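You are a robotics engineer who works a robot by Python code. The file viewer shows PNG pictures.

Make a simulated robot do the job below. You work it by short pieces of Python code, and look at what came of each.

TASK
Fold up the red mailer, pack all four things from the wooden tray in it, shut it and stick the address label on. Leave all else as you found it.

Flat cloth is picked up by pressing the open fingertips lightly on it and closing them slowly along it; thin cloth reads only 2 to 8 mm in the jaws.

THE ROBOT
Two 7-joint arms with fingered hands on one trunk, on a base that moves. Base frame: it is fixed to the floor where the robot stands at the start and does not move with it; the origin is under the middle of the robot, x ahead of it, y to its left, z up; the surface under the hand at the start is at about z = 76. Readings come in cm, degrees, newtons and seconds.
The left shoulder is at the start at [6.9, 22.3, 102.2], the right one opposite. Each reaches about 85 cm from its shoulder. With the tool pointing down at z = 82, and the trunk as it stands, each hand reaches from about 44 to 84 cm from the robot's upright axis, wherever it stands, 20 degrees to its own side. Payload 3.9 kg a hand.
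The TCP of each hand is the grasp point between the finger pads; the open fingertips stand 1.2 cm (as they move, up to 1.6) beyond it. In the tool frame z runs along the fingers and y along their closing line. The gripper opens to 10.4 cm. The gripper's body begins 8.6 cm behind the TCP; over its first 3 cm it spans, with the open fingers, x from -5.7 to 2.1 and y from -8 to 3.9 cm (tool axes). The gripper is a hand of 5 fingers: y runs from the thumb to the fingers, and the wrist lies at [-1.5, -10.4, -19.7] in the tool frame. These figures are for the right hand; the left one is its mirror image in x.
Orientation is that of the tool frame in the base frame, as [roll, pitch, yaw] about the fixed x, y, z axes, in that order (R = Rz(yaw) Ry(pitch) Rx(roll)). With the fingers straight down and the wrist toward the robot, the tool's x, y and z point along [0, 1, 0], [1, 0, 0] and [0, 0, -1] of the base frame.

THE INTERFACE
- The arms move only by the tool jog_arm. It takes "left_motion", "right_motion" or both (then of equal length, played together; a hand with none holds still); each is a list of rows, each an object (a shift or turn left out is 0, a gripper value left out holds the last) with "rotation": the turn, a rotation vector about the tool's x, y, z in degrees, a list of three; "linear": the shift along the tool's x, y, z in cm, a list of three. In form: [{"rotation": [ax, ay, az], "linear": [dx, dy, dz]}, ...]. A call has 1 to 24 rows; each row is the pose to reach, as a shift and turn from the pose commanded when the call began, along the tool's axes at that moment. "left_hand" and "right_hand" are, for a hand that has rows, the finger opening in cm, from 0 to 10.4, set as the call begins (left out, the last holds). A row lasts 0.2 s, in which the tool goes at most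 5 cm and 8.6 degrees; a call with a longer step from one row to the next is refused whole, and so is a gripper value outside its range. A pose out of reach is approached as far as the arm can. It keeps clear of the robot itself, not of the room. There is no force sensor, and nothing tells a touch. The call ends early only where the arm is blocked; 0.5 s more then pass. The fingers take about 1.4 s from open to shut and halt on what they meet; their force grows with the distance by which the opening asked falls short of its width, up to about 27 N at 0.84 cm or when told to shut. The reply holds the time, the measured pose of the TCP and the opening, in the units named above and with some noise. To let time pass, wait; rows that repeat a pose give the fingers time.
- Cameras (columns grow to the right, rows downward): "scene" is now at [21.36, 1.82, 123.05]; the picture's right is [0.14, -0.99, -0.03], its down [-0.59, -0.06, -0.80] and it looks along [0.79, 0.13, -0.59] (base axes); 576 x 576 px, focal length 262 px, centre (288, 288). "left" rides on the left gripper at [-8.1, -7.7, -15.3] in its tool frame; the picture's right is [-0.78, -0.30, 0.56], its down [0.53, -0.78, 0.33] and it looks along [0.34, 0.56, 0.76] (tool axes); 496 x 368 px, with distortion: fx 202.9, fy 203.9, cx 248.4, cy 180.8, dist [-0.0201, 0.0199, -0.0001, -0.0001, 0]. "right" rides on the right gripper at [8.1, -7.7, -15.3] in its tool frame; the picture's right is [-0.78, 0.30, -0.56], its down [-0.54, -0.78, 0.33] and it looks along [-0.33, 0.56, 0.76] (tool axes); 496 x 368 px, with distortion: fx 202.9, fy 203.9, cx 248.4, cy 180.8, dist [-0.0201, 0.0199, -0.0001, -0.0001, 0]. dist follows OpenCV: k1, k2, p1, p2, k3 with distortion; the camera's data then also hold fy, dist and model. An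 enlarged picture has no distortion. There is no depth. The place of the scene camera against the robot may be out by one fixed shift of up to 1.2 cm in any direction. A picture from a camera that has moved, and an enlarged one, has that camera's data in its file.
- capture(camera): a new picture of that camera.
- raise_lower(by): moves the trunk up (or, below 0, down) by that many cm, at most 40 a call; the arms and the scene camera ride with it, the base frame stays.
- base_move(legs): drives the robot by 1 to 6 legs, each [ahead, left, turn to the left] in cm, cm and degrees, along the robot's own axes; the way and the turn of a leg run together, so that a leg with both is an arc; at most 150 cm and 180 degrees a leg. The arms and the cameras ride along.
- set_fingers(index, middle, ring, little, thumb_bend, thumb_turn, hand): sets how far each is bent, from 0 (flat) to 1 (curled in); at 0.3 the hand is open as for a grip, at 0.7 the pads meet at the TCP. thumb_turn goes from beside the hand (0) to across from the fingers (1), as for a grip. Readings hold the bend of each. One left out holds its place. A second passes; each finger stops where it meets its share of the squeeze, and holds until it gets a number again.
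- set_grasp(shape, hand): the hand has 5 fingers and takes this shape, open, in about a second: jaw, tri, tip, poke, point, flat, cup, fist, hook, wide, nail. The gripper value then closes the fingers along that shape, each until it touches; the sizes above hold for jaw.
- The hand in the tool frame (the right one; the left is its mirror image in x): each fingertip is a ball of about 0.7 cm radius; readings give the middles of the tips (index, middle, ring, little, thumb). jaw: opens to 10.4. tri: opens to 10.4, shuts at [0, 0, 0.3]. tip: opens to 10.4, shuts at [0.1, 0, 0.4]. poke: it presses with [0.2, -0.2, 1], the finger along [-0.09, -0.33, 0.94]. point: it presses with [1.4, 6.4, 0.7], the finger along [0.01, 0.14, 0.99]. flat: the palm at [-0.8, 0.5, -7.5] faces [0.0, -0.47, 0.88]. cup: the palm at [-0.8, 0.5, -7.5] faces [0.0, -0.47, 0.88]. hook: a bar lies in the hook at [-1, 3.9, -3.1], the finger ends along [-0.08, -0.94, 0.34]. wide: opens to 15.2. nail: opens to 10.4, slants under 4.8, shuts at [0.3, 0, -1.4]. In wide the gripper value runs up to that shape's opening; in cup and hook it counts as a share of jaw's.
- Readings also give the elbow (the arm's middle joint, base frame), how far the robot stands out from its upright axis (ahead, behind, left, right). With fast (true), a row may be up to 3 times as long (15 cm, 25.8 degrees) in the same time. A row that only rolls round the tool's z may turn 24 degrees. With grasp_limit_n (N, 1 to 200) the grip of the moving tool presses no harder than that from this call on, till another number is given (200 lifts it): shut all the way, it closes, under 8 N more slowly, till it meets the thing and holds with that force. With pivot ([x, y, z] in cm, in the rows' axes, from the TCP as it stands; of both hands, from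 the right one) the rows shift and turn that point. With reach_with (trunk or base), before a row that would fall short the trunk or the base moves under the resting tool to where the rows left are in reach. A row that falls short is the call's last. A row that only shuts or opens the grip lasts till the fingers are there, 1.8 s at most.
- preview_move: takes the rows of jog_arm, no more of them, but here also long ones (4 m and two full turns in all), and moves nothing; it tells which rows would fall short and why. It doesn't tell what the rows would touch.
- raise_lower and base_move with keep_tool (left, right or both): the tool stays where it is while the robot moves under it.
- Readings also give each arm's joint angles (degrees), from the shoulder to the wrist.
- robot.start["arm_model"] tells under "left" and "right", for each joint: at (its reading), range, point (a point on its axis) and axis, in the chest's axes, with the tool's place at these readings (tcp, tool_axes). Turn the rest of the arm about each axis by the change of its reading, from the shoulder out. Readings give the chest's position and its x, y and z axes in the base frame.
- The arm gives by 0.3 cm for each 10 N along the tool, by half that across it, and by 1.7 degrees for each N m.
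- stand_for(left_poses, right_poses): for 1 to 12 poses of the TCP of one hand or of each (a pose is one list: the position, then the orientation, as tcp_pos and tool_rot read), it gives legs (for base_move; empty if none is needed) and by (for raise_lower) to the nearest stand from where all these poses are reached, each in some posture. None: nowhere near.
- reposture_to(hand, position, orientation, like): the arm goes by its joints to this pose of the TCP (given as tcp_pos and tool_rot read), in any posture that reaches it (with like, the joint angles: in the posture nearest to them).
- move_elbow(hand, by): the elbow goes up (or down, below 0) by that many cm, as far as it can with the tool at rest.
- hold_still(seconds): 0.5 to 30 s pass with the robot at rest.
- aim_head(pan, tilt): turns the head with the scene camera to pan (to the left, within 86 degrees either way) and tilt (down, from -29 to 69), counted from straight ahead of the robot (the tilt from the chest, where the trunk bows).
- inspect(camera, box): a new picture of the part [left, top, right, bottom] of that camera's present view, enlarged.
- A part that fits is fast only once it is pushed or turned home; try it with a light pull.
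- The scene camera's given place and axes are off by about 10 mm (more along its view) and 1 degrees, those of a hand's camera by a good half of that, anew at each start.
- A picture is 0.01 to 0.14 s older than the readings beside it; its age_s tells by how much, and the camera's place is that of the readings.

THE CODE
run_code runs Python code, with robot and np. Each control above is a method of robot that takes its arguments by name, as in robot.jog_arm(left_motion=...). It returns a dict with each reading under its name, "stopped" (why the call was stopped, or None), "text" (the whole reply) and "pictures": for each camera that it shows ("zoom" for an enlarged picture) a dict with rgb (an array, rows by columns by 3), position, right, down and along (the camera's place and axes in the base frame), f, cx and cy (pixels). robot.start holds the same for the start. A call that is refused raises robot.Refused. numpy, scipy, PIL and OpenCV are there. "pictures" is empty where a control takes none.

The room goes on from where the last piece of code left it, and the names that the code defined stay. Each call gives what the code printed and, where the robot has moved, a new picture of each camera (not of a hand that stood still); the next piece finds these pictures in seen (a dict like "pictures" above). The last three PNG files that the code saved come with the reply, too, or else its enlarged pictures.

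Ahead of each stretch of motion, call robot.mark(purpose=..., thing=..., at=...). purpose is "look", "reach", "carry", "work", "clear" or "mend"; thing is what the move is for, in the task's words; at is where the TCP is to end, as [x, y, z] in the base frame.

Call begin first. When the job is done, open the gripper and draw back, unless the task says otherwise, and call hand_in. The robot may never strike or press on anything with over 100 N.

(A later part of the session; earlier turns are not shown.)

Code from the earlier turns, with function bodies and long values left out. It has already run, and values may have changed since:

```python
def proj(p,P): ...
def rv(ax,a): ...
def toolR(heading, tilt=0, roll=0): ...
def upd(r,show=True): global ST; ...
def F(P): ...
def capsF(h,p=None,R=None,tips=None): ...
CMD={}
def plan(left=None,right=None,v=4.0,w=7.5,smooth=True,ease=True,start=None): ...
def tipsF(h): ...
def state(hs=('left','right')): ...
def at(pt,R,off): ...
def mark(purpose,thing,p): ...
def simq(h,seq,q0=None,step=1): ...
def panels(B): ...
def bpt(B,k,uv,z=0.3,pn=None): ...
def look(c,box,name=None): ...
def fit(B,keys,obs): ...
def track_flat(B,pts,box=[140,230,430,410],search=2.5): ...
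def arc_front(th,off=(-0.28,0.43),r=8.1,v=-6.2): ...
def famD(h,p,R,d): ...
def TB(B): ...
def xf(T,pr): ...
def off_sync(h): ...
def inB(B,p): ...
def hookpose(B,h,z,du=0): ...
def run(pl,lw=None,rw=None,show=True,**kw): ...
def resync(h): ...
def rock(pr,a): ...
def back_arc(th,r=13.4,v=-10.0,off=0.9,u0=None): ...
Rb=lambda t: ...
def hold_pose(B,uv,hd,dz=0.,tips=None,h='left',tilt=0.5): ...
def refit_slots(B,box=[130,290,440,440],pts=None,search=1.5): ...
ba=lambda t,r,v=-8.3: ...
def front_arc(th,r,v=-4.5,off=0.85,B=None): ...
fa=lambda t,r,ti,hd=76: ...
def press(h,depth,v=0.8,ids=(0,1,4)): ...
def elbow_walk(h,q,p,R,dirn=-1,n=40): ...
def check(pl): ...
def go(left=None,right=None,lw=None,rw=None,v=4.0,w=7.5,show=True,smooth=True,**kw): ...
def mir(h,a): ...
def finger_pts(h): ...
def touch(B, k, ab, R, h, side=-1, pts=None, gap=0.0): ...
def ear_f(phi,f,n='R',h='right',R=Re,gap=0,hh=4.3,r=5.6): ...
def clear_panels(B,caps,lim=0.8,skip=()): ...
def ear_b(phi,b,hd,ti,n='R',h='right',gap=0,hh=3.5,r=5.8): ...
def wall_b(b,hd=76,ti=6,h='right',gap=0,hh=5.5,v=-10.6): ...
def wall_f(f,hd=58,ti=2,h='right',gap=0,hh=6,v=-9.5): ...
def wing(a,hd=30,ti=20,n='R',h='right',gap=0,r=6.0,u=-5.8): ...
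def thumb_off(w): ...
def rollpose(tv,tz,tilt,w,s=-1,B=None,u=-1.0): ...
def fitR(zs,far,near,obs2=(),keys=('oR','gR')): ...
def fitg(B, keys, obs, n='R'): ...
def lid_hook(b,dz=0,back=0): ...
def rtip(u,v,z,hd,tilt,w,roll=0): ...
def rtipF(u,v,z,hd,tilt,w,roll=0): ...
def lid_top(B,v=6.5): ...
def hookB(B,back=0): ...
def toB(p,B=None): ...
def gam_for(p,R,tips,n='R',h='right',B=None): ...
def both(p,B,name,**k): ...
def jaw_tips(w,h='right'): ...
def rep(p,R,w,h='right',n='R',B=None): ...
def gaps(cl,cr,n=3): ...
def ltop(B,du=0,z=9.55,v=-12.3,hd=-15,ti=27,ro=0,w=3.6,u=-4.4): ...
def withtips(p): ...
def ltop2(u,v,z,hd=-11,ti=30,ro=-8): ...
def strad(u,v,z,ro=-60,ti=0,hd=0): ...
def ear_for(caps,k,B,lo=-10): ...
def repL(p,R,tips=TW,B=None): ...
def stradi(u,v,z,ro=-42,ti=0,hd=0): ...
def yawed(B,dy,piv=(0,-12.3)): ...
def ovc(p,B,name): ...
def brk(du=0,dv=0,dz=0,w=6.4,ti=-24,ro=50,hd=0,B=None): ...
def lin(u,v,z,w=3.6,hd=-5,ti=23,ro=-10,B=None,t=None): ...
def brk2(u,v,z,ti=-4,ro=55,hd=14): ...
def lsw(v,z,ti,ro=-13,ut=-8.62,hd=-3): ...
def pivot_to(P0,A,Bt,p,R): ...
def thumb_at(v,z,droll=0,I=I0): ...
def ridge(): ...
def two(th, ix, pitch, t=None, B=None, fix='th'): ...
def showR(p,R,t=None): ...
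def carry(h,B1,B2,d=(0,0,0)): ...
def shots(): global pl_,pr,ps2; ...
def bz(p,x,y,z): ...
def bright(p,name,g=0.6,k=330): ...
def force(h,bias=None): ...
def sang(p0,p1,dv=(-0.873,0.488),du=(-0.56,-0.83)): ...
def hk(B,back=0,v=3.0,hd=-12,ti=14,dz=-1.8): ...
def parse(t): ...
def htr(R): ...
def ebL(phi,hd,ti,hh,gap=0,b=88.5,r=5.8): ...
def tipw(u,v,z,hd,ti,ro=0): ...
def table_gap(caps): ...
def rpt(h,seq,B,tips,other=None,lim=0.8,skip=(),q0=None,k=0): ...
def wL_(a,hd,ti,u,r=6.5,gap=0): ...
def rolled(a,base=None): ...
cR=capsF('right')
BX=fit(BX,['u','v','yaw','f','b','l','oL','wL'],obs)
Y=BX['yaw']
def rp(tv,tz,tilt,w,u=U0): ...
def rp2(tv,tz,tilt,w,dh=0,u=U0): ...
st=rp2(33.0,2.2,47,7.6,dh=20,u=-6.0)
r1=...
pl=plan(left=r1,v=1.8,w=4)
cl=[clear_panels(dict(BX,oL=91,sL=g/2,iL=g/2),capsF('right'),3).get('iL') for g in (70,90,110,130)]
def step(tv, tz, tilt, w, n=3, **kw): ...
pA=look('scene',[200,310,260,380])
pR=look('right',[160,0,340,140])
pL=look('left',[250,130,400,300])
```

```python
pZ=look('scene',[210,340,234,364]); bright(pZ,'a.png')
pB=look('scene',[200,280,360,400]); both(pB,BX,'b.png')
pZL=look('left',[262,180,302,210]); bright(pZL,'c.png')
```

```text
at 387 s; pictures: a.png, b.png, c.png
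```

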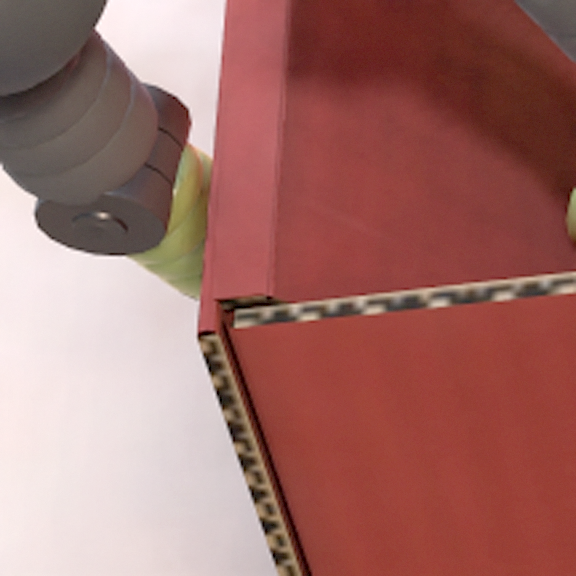

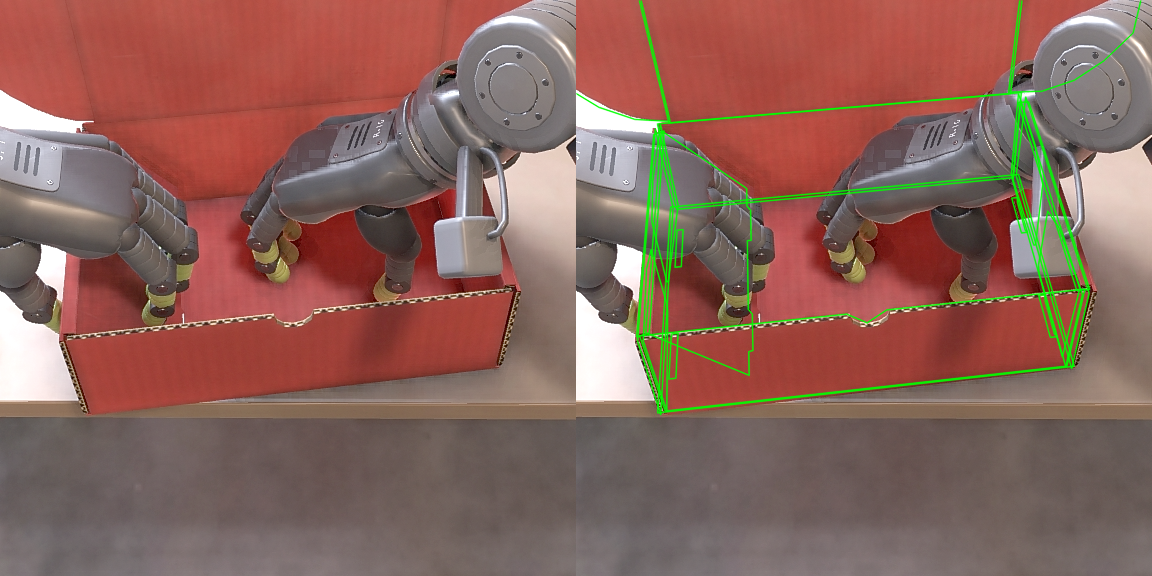

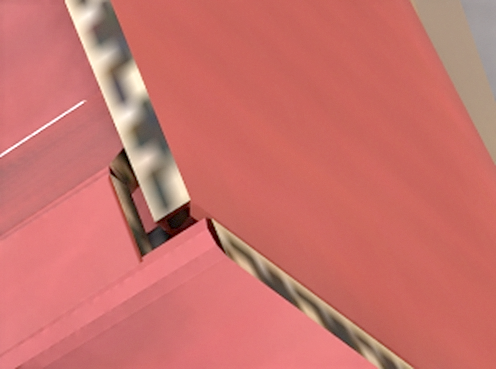

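```python
step(13.3,3.1,3,3.0)
BX.update(sL=85,iL=74,oL=90)
pZ=look('scene',[208,336,240,368]); bright(pZ,'a.png'); pR=look('right',[170,20,310,125]); both(pR,BX,'b.png'); pZL=look('left',[250,160,330,220]); bright(pZL,'c.png')
```

```text
w 3.14 idx [-4.53  9.57  3.47] mid [-2.9   9.3   3.62] th [-3.99 13.05  3.5 ] f [ 4. 16.  7.]
at 388 s; pictures: scene, left, a.png, b.png, c.png
```

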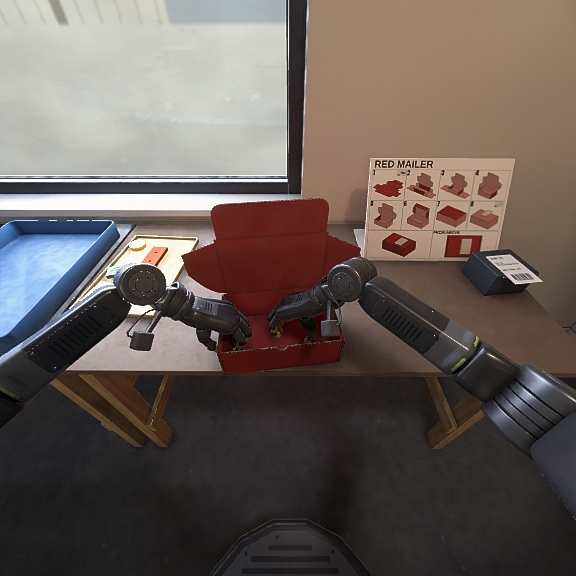

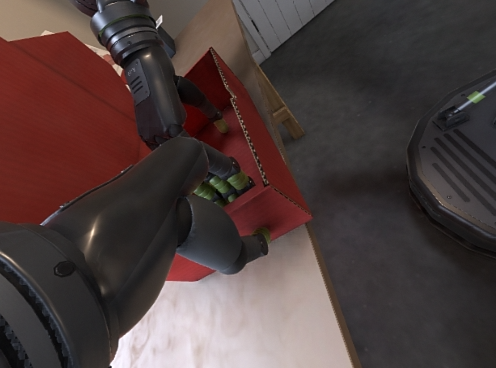

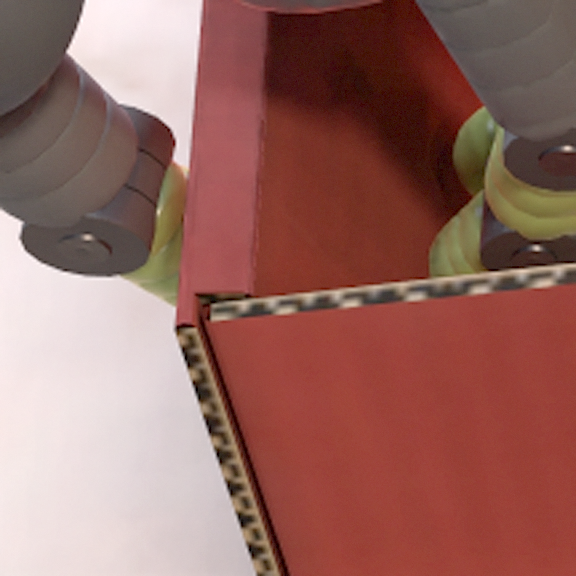

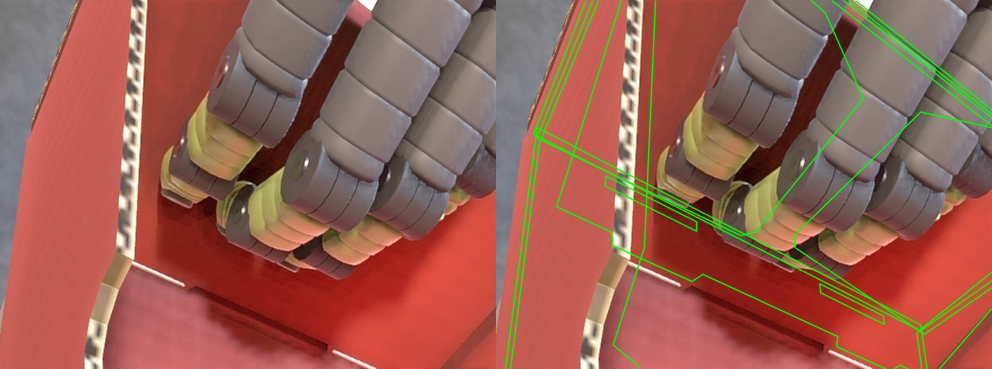

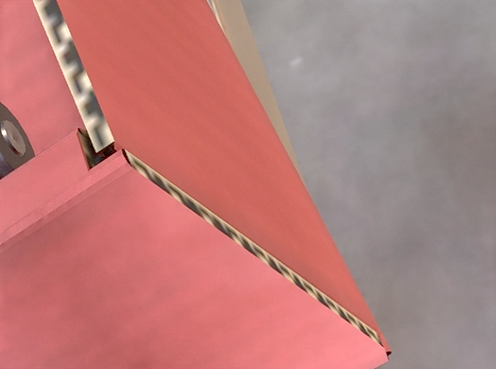

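```python
step(13.3,3.1,2,1.9)
BX.update(sL=80,iL=91,oL=91)
pZ=look('scene',[208,336,240,368]); bright(pZ,'a.png'); pR=look('right',[170,20,310,125]); both(pR,BX,'b.png'); pZL=look('left',[250,160,330,220]); bright(pZL,'c.png')
```

```text
w 2.38 idx [-4.55  9.84  3.52] mid [-2.9   9.73  3.6 ] th [-4.04 13.1   3.53] f [ 2. -2. 12.]
at 389 s; pictures: scene, left, a.png, b.png, c.png
```

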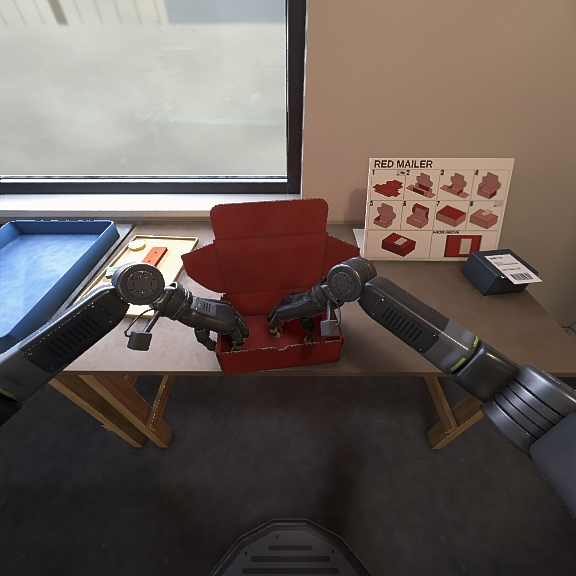

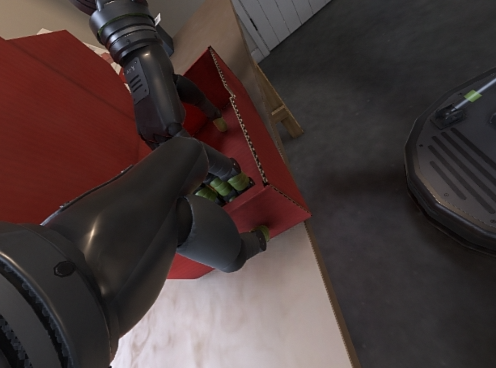

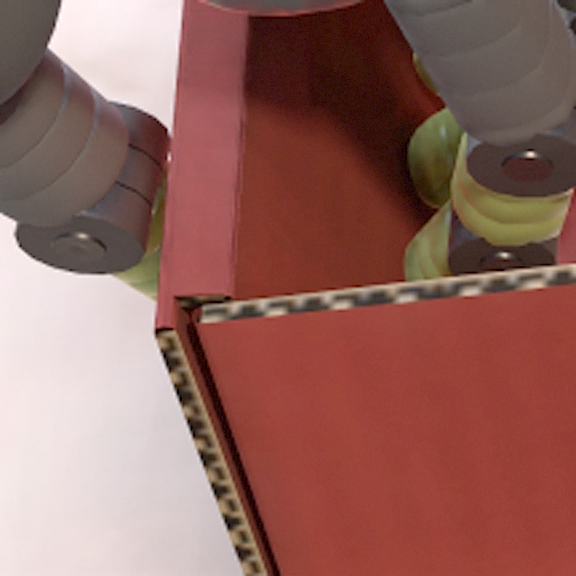

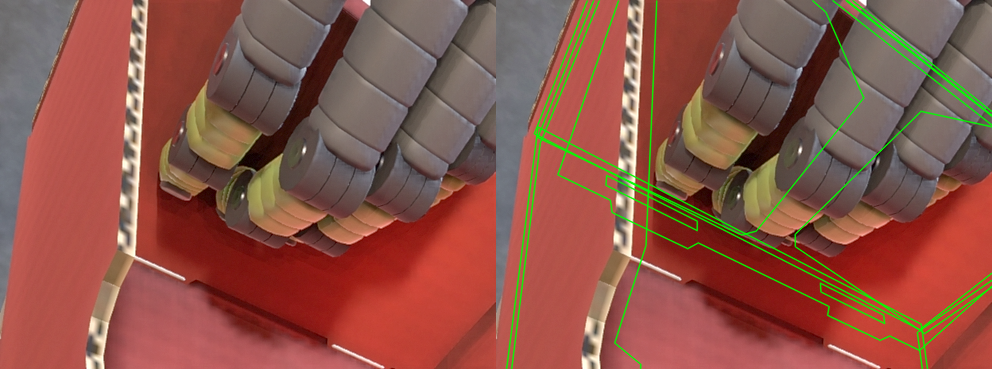

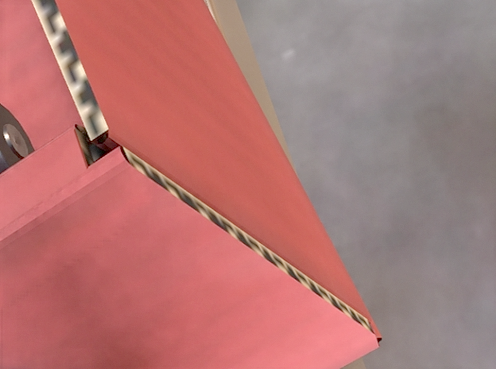

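```python
step(13.1,3.45,8,1.3)
pZ=look('scene',[208,336,240,368]); bright(pZ,'a.png'); pR=look('right',[170,20,310,125]); both(pR,BX,'b.png'); pZL=look('left',[250,160,330,220]); bright(pZL,'c.png')
```

```text
w 1.54 idx [-4.73 11.19  3.73] mid [-2.92 11.02  3.77] th [-4.15 13.06  3.54] f [ 4. 28. -7.]
at 390 s; pictures: scene, left, a.png, b.png, c.png
```

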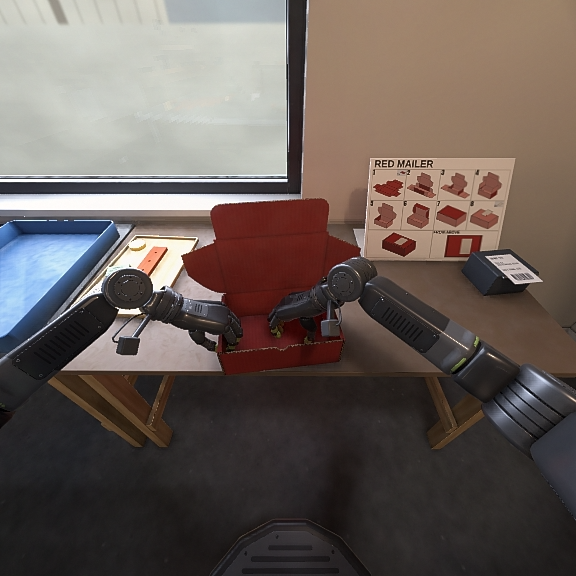

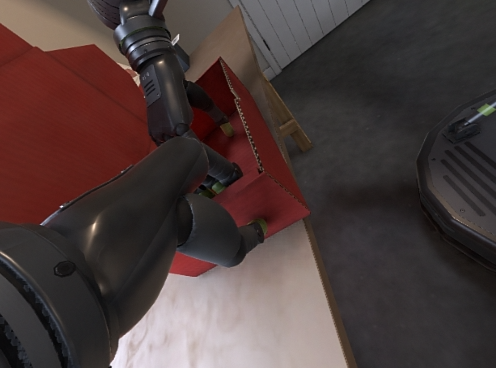

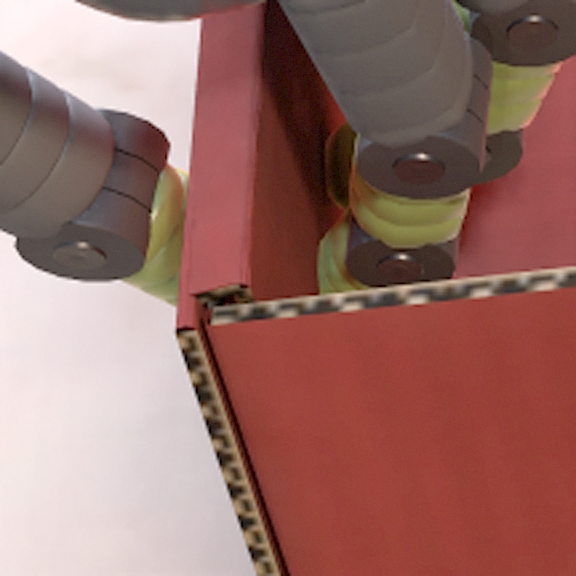

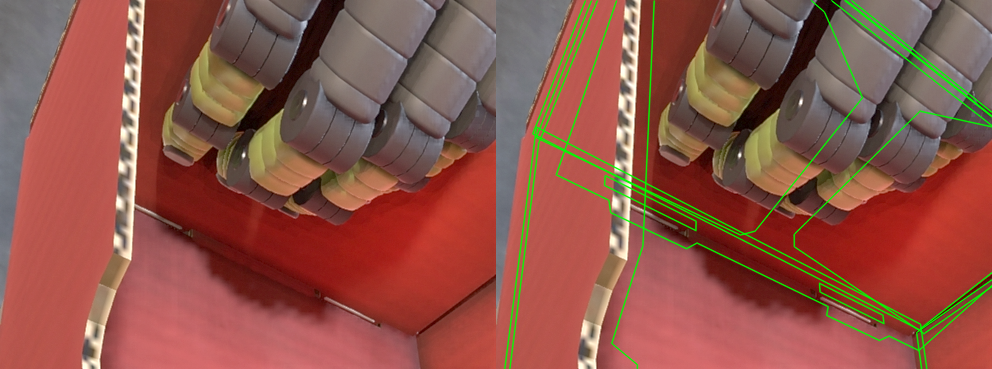

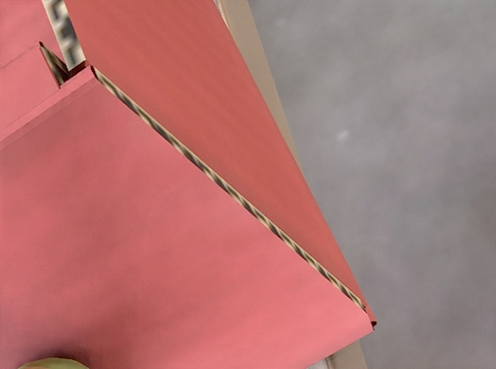

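```python
bright(look('right',[200,72,244,105]),'a.png'); bright(look('right',[250,95,294,128]),'b.png'); bright(look('scene',[212,344,228,360]),'c.png')
state(['left','right']); print(force('right',[0.2,0.02,0.3]))
```

```text
left t 389.9 F [-17.85  12.37   3.75] err [-0.04  0.37 -0.25] 0.3 deg w 1.54 q [51.8, 41.8, -47.7, 91.2, 92.8, -69.4, -51.6] elbowF [-44.  41.  18.]
   tipsF [[-18.47, 11.37, 3.73], [-16.65, 11.43, 3.77], [-15.01, 11.43, 4.01], [-13.44, 11.87, 5.19], [-18.13, 13.29, 3.54]] tool [[-0.74, 0.9, 0.14], [1.07, 1.08, 0.12], [2.69, 1.32, -0.1], [4.3, 1.25, -1.3], [-0.16, -0.97, 0.08]]
right t 389.9 F [-12.66  -2.54   1.33] err [0.45 0.22 1.13] 0.4 deg w 5.57 q [60.3, 19.9, -58.0, 78.5, 71.0, -65.6, -29.4] elbowF [-36. -34.  18.]
   tipsF [[-12.3, 0.97, 1.07], [-10.62, 0.45, 1.0], [-8.91, 0.33, 1.38], [-7.33, 0.03, 2.61], [-13.68, -5.99, 1.07]] tool [[0.65, 3.47, 0.26], [-1.11, 3.45, 0.34], [-2.78, 3.82, -0.03], [-4.39, 3.98, -1.25], [0.0, -3.6, 0.25]]
[18. 11. 28.]
at 390 s; pictures: a.png, b.png, c.png
```

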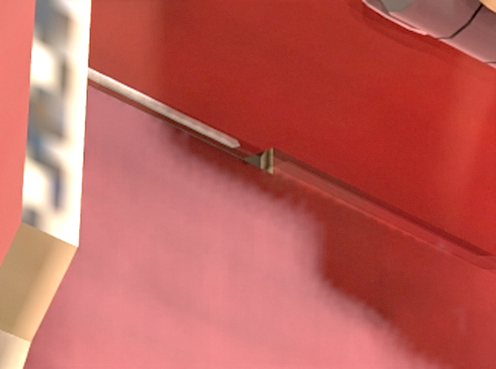

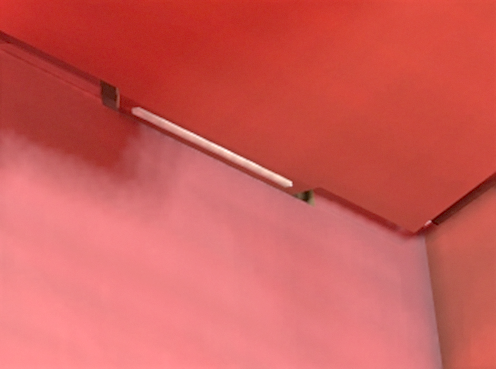

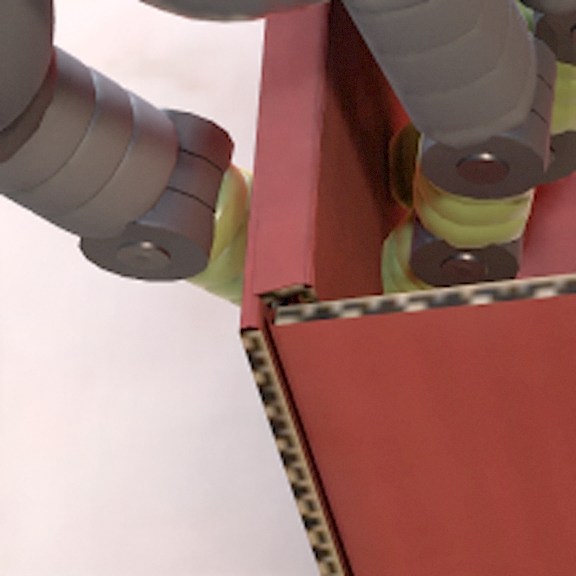

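```python
p1,R1=rp2(13.1+0.3,2.7,1,1.3)
go(left=[(p1,R1)],v=0.5,w=2.0,show=False)
print('w',ST['left_width'],'idx',toB(tipsF('left')[0]).round(2),'mid',toB(tipsF('left')[1]).round(2),'th',toB(tipsF('left')[4]).round(2),'f',force('left'))
bright(look('right',[200,72,244,105]),'a.png'); bright(look('right',[250,95,294,128]),'b.png'); bright(look('scene',[212,344,228,360]),'c.png')
```

```text
w 1.36 idx [-4.57 11.    2.57] mid [-2.95 10.53  2.72] th [-4.07 13.18  2.77] f [ 0. -2.  2.]
at 392 s; pictures: scene, left, a.png, b.png, c.png
```

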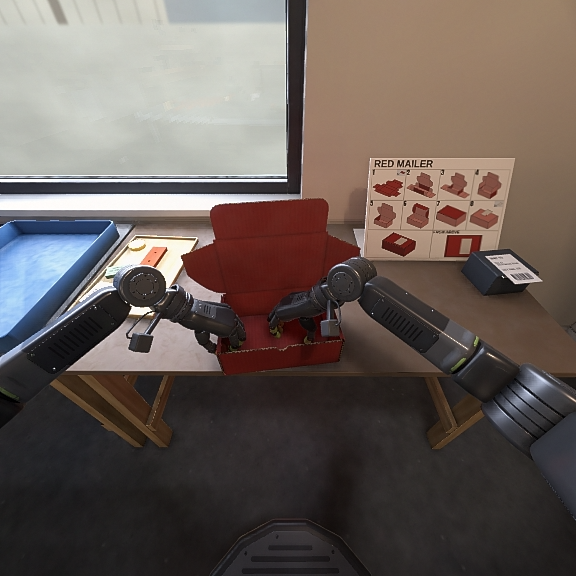

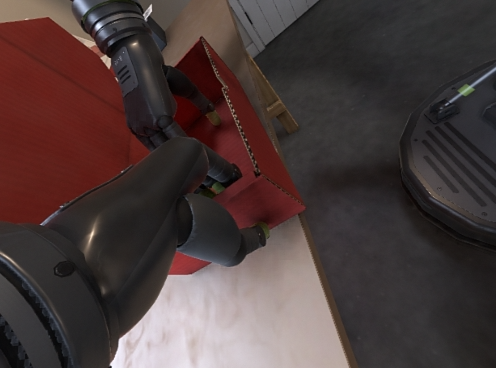

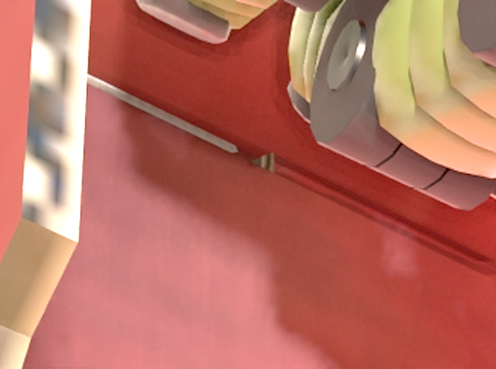

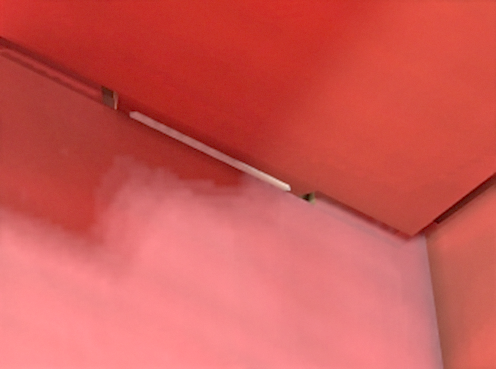

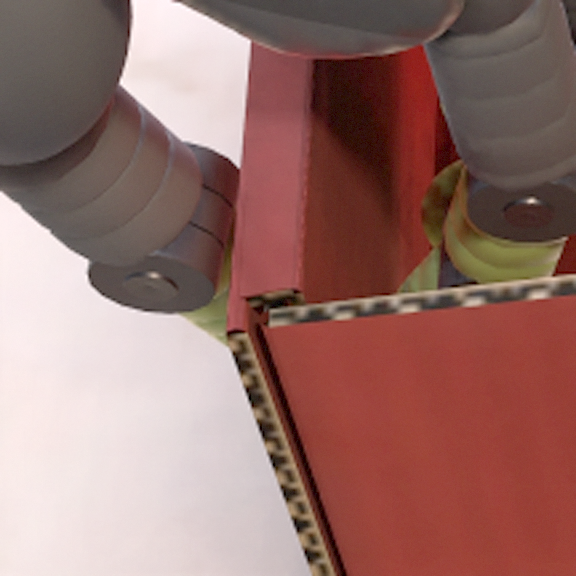

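```python
p0,R0=CMD['left']
Q=rv([0,0,1],Y)
seq=[(p0+Q@[0,-0.05,0],R0),(p0+Q@[0,-0.08,0],R0),(p0+Q@[0,-0.1,-0.25],R0),(p0+Q@[0,-0.1,-0.5],R0),(p0+Q@[0,-0.1,-0.8],R0)]
run({'left':seq},lw=0.0,show=False)
print('w',ST['left_width'],'idx',toB(tipsF('left')[0]).round(2),'mid',toB(tipsF('left')[1]).round(2),'th',toB(tipsF('left')[4]).round(2),'f',force('left'))
bright(look('right',[200,72,244,105]),'a.png'); bright(look('right',[250,95,294,128]),'b.png'); bright(look('scene',[212,344,228,360]),'c.png')
```

```text
w 0.89 idx [-4.5  11.08  2.6 ] mid [-3.04 10.99  2.57] th [-4.12 12.95  2.68] f [-8. 11. 22.]
at 393 s; pictures: scene, left, a.png, b.png, c.png
```

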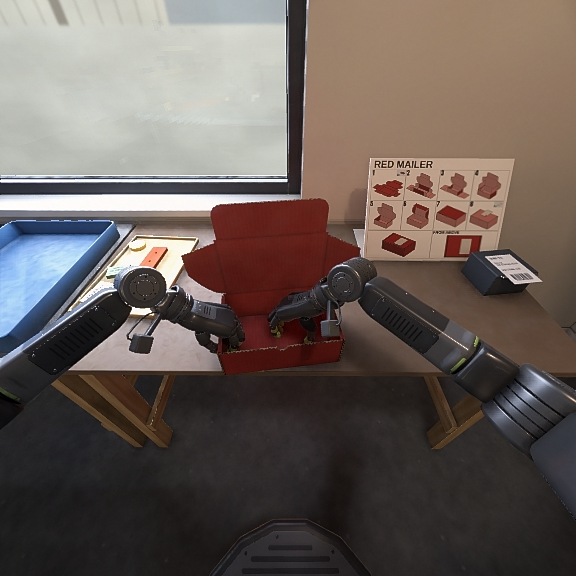

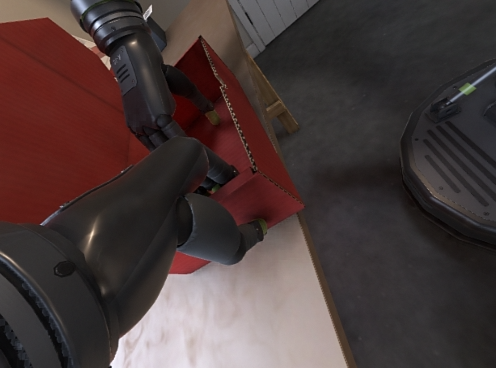

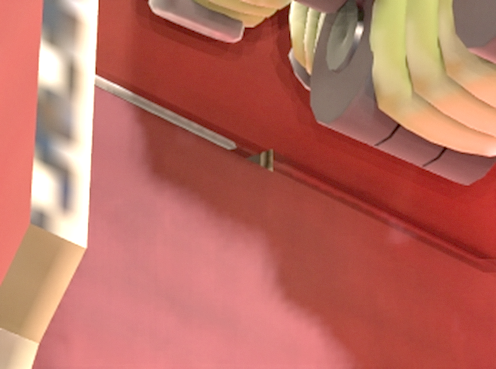

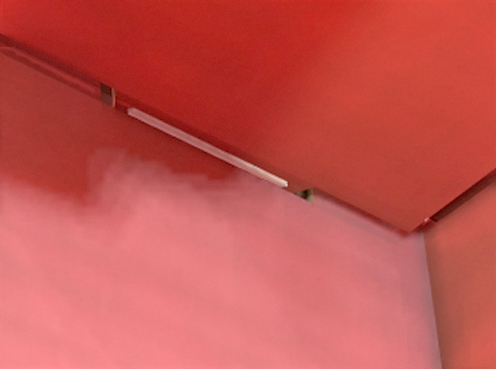

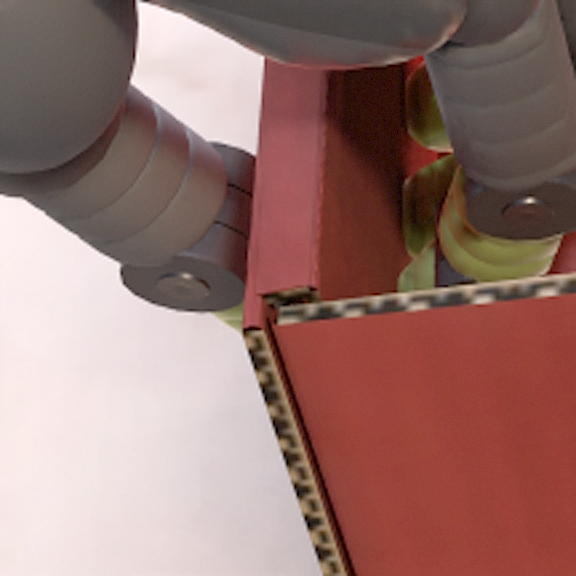

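```python
pt=look('right',[266,108,290,126]); bright(pt,'a.png')
P=lambda u,v,z: proj(pt,inB(BX,[u,v,z]))[0].round(0)
print('rim end',P(5.78,11.68,0.3),'far rim end',P(5.78,12.1,0.3),'table under near rim',P(5.78,11.68,0.0))
for z in (0.3,0.4,0.5,0.6): print(z,P(5.7,11.8,z)-P(5.78,11.68,0.3),P(7.3,11.8,z)-P(5.78,11.68,0.3))
pt2=look('right',[150,300,330,368]); bright(pt2,'b.png')
bright(look('left',[170,80,270,155]),'c.png')
```

```text
rim end [278. 105.] far rim end [273.  67.] table under near rim [255. 124.]
0.3 [ -8. -14.] [122.  51.]
0.4 [  0. -21.] [130.  44.]
0.5 [  7. -28.] [138.  38.]
0.6 [ 15. -34.] [146.  32.]
at 393 s; pictures: a.png, b.png, c.png
```

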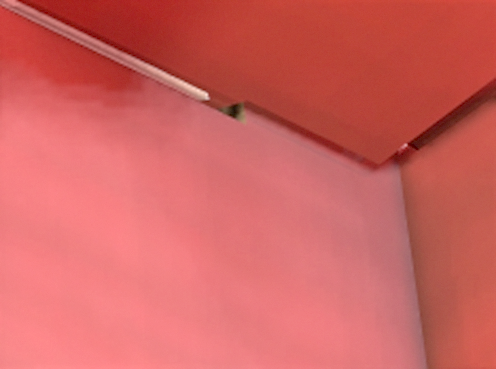

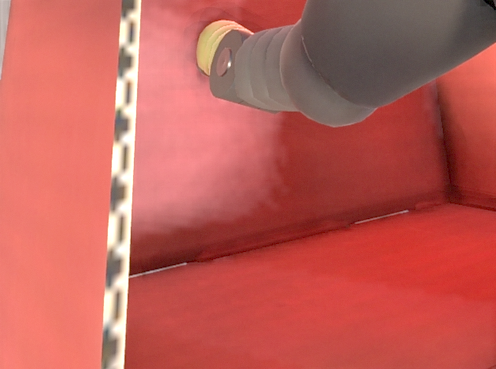

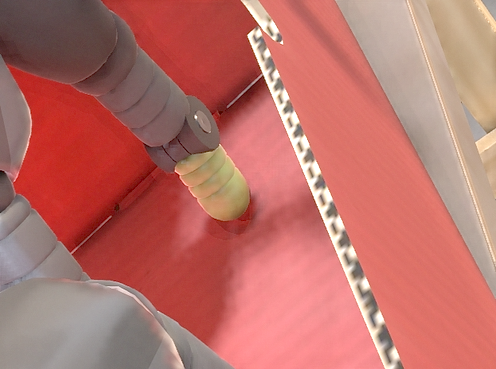

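```python
pt=look('left',[206,90,230,108]); bright(pt,'a.png')
pt3=look('left',[180,115,204,133]); bright(pt3,'b.png')
P=lambda u,v,z: proj(pt3,inB(BX,[u,v,z]))[0].round(0)
print('rim end',P(2.6,-11.68,0.3),'far rim end',P(2.6,-12.1,0.3),'table under near rim',P(2.6,-11.68,0.0))
for z in (0.3,0.4,0.5,0.6): print(z,P(2.7,-11.8,z)-P(2.6,-11.68,0.3),P(2.7,-11.68,z)-P(2.6,-11.68,0.3))
```

```text
rim end [275. 176.] far rim end [270. 153.] table under near rim [295. 190.]
0.3 [-7. -1.] [-6.  5.]
0.4 [-14.  -6.] [-13.   0.]
0.5 [-21. -11.] [-19.  -5.]
0.6 [-28. -16.] [-26. -10.]
at 393 s; pictures: a.png, b.png
```

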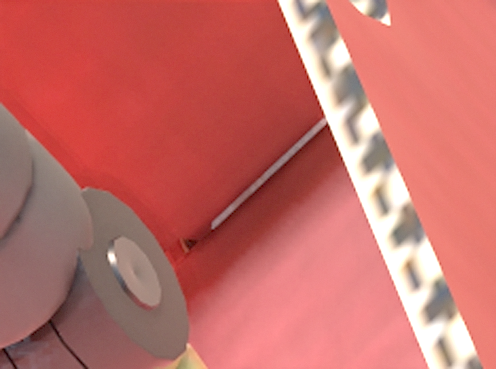

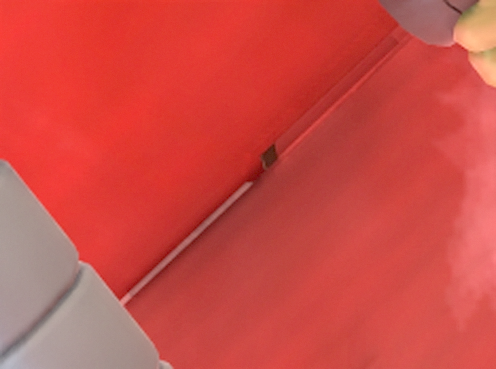

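```python
BX.update(sL=90,iL=90,oL=90,sR=88,iR=92)
pB=look('scene',[190,180,390,390]); both(pB,BX,'a.png')
print(force('left'),force('right',[0.2,0.02,0.3]))
BT=dict(BX,u=-3.5,v=2.0,yaw=0.0)
def moved(B0,B1,p,R):
    T=TB(B1)@np.linalg.inv(TB(B0)); return (T[:3,:3]@p+T[:3,3],T[:3,:3]@R)
for h in ('left','right'):
    p,R=moved(BX,BT,*CMD[h]); print(h,p.round(1),simq(h,[CMD[h],(p,R)])[-1][:2])
```

```text
[-8. 11. 22.] [14. 10. 28.]
left [-7.5 13.9  2.3] (array([ 68.23294651,  23.6915451 , -52.66001039,  49.91569649,
        91.56508566, -81.21625368, -75.28885206]), np.float64(0.005773927548290559))
right [-4.7 -1.5  0.2] (array([ 66.97068287,   7.83804345, -56.63701461,  50.26833712,
        72.24403572, -61.15081726, -38.02321265]), np.float64(0.008791287053627979))
at 393 s; pictures: a.png
```

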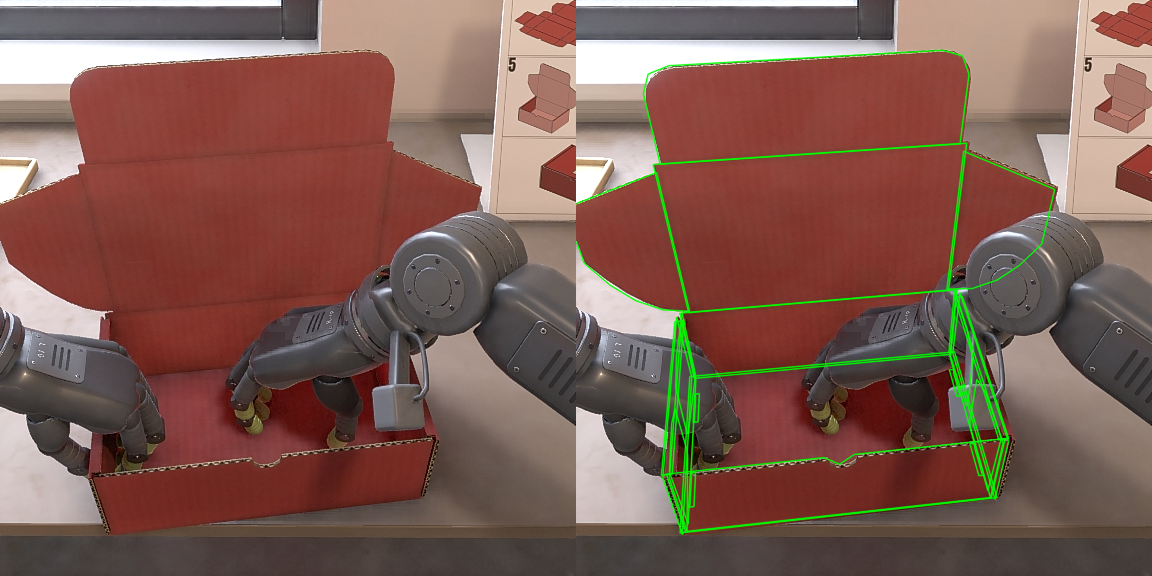

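```python
BT=dict(BX,u=-4.0,v=2.0,yaw=0.0)
def bmix(a): return dict(BX,**{k:BX[k]+(BT[k]-BX[k])*a for k in ('u','v','yaw')})
L=[carry('left',BX,BX,(0,0.1,0.35)),carry('left',BX,BX,(0,0.15,0.65))]; Rr=[carry('right',BX,BX,(0,0,0.9)),carry('right',BX,BX,(0,0,1.6))]
for a in (0.06,0.22,0.42,0.62,0.8,0.94,1.0):
    L.append(carry('left',BX,bmix(a),(0,0.15,0.65))); Rr.append(carry('right',BX,bmix(a),(0,0,1.7)))
L+=[L[-1]]*2; Rr+=[carry('right',BX,BT,(0,0,0.9)),carry('right',BX,BT,(0,0,0.1))]
mark('carry','red mailer',L[-1][0])
pl={'left':L,'right':Rr}; check(pl); run(pl)
BX=BT
print(force('left'),force('right',[0.2,0.02,0.3]))
pB=look('scene',[190,160,390,370]); both(pB,BX,'a.png')
```

```text
left t 396.1 F [-8.   13.84  2.8 ] err [-0.   -0.19 -0.13] 0.3 deg w 0.89 q [66.9, 25.6, -51.2, 55.0, 91.0, -81.8, -72.5] elbowF [-36.  33.  21.]
   tipsF [[-8.35, 12.79, 2.38], [-6.87, 12.83, 2.54], [-5.31, 12.87, 2.91], [-3.85, 12.29, 4.08], [-7.88, 14.74, 2.68]] tool [[-0.35, 1.04, 0.44], [1.13, 1.0, 0.28], [2.69, 0.97, -0.1], [4.15, 1.57, -1.26], [0.12, -0.9, 0.1]]
right t 396.1 F [-4.89 -1.53  1.34] err [ 0.33 -0.03  1.04] 0.4 deg w 5.83 q [67.3, 9.7, -57.7, 55.1, 71.8, -61.7, -34.1] elbowF [-33. -28.  20.]
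   tipsF [[-3.93, 2.14, 0.97], [-2.47, 1.34, 1.06], [-0.79, 0.83, 1.37], [0.74, 0.32, 2.59], [-6.44, -4.98, 1.02]] tool [[0.62, 3.74, 0.36], [-1.04, 3.61, 0.28], [-2.78, 3.82, -0.03], [-4.39, 3.98, -1.25], [0.02, -3.78, 0.32]]
[ 3. -9. -1.] [ 9. -3. 25.]
at 396 s; pictures: scene, right, left, a.png
```

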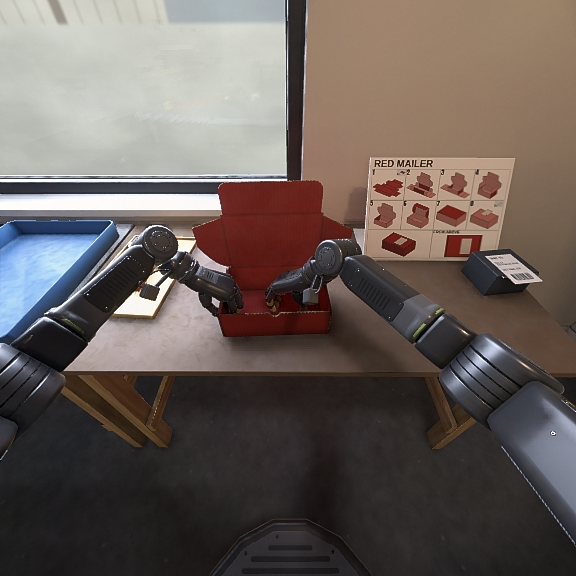

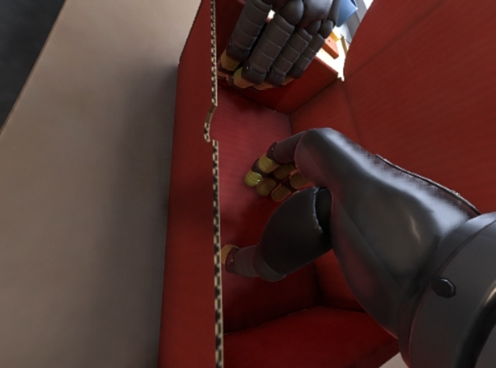

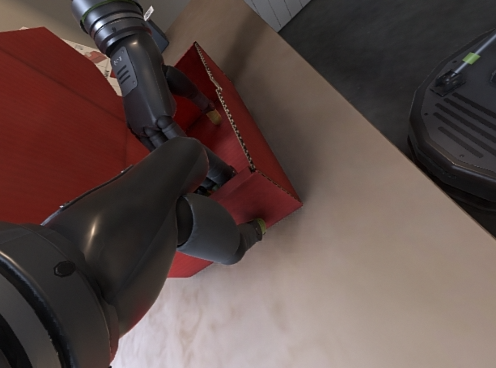

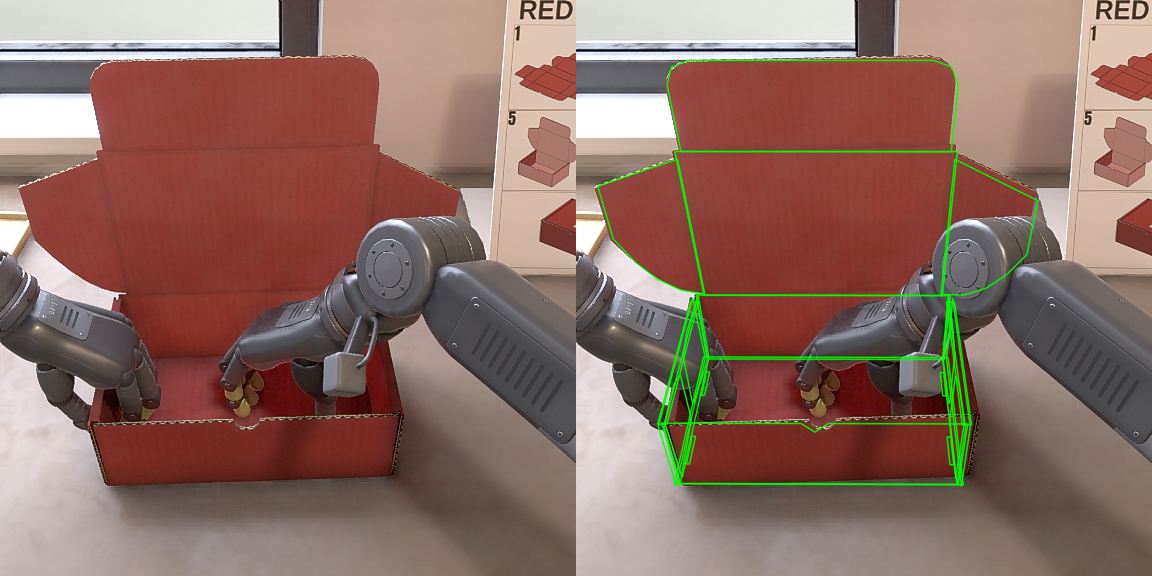

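```python
obs=[(pB,'oL',(-8,12.65,0.15),(106,484)),(pB,'oL',(-8,20.65,0.15),(90,424)),(pB,'f',(-16.05,12.25,0.15),(95,424)),(pB,'f',(-16.05,-12.25,0.15),(398,417)),(pB,'oR',(-8,-12.65,0.15),(393,475)),(pB,'b',(15.95,12.25),(119,294)),
(pB,'l',(31.3,11.5),(98,152)),(pB,'l',(31.3,-11.5),(378,145)),(pB,'wL',(28.1,18.6),(20,188)),(pB,'wL',(22.6,18.6),(37,239)),(pB,'wR',(28.1,-18.6),(461,192)),(pB,'t',(38.9,0),(236,59))]
BX=fit(BX,['u','v','yaw','f','b','l','t','wL','wR'],obs); Y=BX['yaw']; cR=capsF('right')
def itip(u,v,z,hd,ti,w,ro=0): return at(inB(BX,[u,v,z]),toolR(Y+hd,ti,ro),jaw_tips(w,'left')[0])
p0,R0=CMD['left']
up=[(p0+[0,0.1,3],R0),(p0+[-0.3,1.0,8.5],toolR(-84,2)),(inB(BX,[-1,19.5,14.5]),toolR(-55,6)),itip(8.0,22.0,16.5,-28,10,6),itip(10.2,20.0,16,-18,10,6),itip(10.0,17.4,16,-14,10,6)]
pl=plan(left=up,v=3.5); rpt('left',pl['left'],BX,jaw_tips(6,'left'),cR)
def flap_pt(phi,l,d=5.8,h=7.8,B=None): 
    B=dict(B or BX,l=l,wL=phi); return toB(bpt(B,'wL',(15.95+h,11.4+d),-0.65)),B
print([flap_pt(*a)[0].round(1) for a in ((1,6),(14,13),(28,17),(42,19))])
def tuck(lam,t,tau,v=7.0,s=5.5):
    B=dict(BX,l=lam-(BX['b']-90),t=t); return (bpt(B,'t',(31.3+s,v),0.15)-toolR(Y,tau)@np.array([0,0,0.2]),toolR(Y,tau)),B
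for a in [(1,2,12),(2,8,32),(2,22,45),(0,45,54),(-5,70,58),(-9,92,61),(-12,112,64)]:
    (p,R),B=tuck(*a); c=capsF('left',p,R,jaw_tips(0.5,'left')); print(a,p.round(1),clear_panels(B,c,1,skip=('t',)),gaps(c,cR,1),clear_panels(B,cR,1.5,skip=('base',)),simq('left',[(p,R)],q0=[95,35,-80,80,60,-70,50])[-1][0].round(0))
```

```text
fit {'u': -3.34, 'v': 1.65, 'yaw': 2.48, 'f': 88.72, 'b': 85.39, 'l': 6.5, 't': 2.66, 'wL': -0.37, 'wR': 16.97} res [0.02 0.08 0.12 0.1  0.04 0.07 0.02 0.15 0.07 0.08 0.1  0.06]
[-8.  14.1  4.8] [-4.9  8.9  4.5] [ 68.  26. -51.  56.  91. -83. -71.] 0.0 {} tab (3.7, 9) 5.0
[-8.1 14.3  8. ] [-4.8  9.1  7.7] [ 70.  28. -50.  60.  92. -85. -66.] 0.0 {} tab (6.8, 17) 6.2
[-8.3 14.9 11. ] [-4.8  9.7 10.8] [ 71.  30. -49.  64.  92. -85. -60.] 0.0 {} tab (9.9, 17) 8.2
[-8.1 15.9 12.4] [-4.1 10.7 12.2] [ 71.  33. -48.  68.  92. -82. -54.] 0.0 {} tab (11.2, 17) 9.7
[-7.5 17.3 13.2] [-3.  12.1 13.1] [ 70.  36. -47.  70.  90. -80. -48.] 0.0 {} tab (11.9, 17) 11.1
[-6.6 18.9 13.8] [-1.6 13.7 13.7] [ 69.  38. -46.  71.  89. -77. -43.] 0.0 {} tab (12.4, 17) 12.7
[-5.6 20.5 14.3] [-0.2 15.4 14.3] [ 69.  39. -45.  72.  87. -74. -38.] 0.0 {} tab (12.9, 17) 14.5
[-4.6 21.8 14.8] [ 1.3 16.8 14.8] [ 69.  41. -45.  73.  85. -71. -33.] 0.0 {} tab (13.3, 17) 16.1
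[-3.4 23.3 15.3] [ 3.  18.5 15.4] [ 69.  42. -44.  73.  82. -68. -27.] 0.0 {} tab (13.8, 17) 18.1
[-2.  24.7 15.8] [ 4.8 20.1 16. ] [ 70.  42. -45.  72.  78. -66. -21.] 0.0 {} tab (14.2, 17) 20.1
[-0.6 25.8 16.1] [ 6.6 21.4 16.3] [ 70.  42. -45.  72.  74. -63. -15.] 0.0 {} tab (14.5, 17) 21.8
[ 0.8 26.1 16.2] [ 8.2 22.  16.5] [ 71.  41. -46.  71.  68. -61.  -7.] 0.0 {} tab (14.5, 17) 22.8
[ 2.4 24.5 15.8] [10.  20.7 16.1] [ 72.  38. -48.  71.  60. -60.   4.] 0.0 {} tab (14.1, 17) 22.1
[ 2.5 22.2 15.7] [10.2 18.7 16. ] [ 72.  36. -50.  73.  53. -62.  14.] 0.0 {'wL': (0.7, 5)} tab (14.0, 17) 20.2
[ 2.4 20.8 15.7] [10.  17.4 16. ] [ 72.  35. -51.  75.  50. -63.  19.] 0.0 {'wL': (0.4, 5)} tab (14.0, 17) 18.8
[array([ 9.1, 17.2, 15.9]), array([ 6.8, 17.2, 15.7]), array([ 4.9, 16.9, 15.3]), array([ 3.5, 16.2, 14.9])]
(1, 2, 12) [ 4.3  9.  29.2] {} [(np.float64(17.7), 2, 0)] {} [102.  20. -80.  66.  54. -71.  50.]
(2, 8, 32) [ 3.3  8.9 29.1] {} [(np.float64(13.7), 2, 0)] {} [ 98.  29. -83.  88.  29. -66.  71.]
(2, 22, 45) [ 2.   8.9 28.6] {} [(np.float64(11.2), 2, 0)] {} [ 92.  32. -85.  97.   8. -68.  82.]
(0, 45, 54) [ 0.9  8.8 27.5] {} [(np.float64(7.5), 2, 2)] {} [ 86.  33. -85. 101.  -8. -69.  89.]
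(-5, 70, 58) [ 1.1  8.9 25.8] {} [(np.float64(4.9), 2, 2)] {} [ 82.  33. -86. 100. -17. -69.  93.]
(-9, 92, 61) [ 1.7  8.9 24.1] {} [(np.float64(2.6), 2, 2)] {} [ 79.  32. -86.  97. -25. -68.  97.]
(-12, 112, 64) [ 2.5  8.9 22.3] {} [(np.float64(0.7), 2, 2)] {} [ 75.  31. -85.  93. -32. -66. 101.]
at 396 s; pictures: none, as the robot has not moved
```

```python
mark('reach','left flap of the lid',up[-1][0])
run({'left':[(p0+[0,0.1,0.05],R0),(p0+[0,0.15,0.6],R0)]+plan(left=up,start={'left':(p0+[0,0.15,0.6],R0)},v=3.5)['left']},lw=6.0)
pB=look('scene',[190,160,390,370]); both(pB,BX,'a.png'); bright(look('right',[200,40,340,145]),'b.png')
```

```text
left t 400.1 F [ 2.54 20.79 15.42] err [ 0.16 -0.01 -0.31] 0.2 deg w 5.88 q [71.9, 34.8, -50.9, 75.5, 49.3, -63.2, 19.2] elbowF [-36.  38.  25.]
   tipsF [[5.97, 19.42, 15.72], [6.38, 21.18, 15.6], [6.55, 22.71, 16.04], [6.96, 24.35, 17.19], [-1.1, 21.47, 14.49]] tool [[-0.66, 3.63, 0.32], [1.15, 3.66, 0.44], [2.68, 3.6, -0.02], [4.37, 3.87, -1.14], [-0.06, -3.81, 0.28]]
at 400 s; pictures: scene, left, a.png, b.png
```

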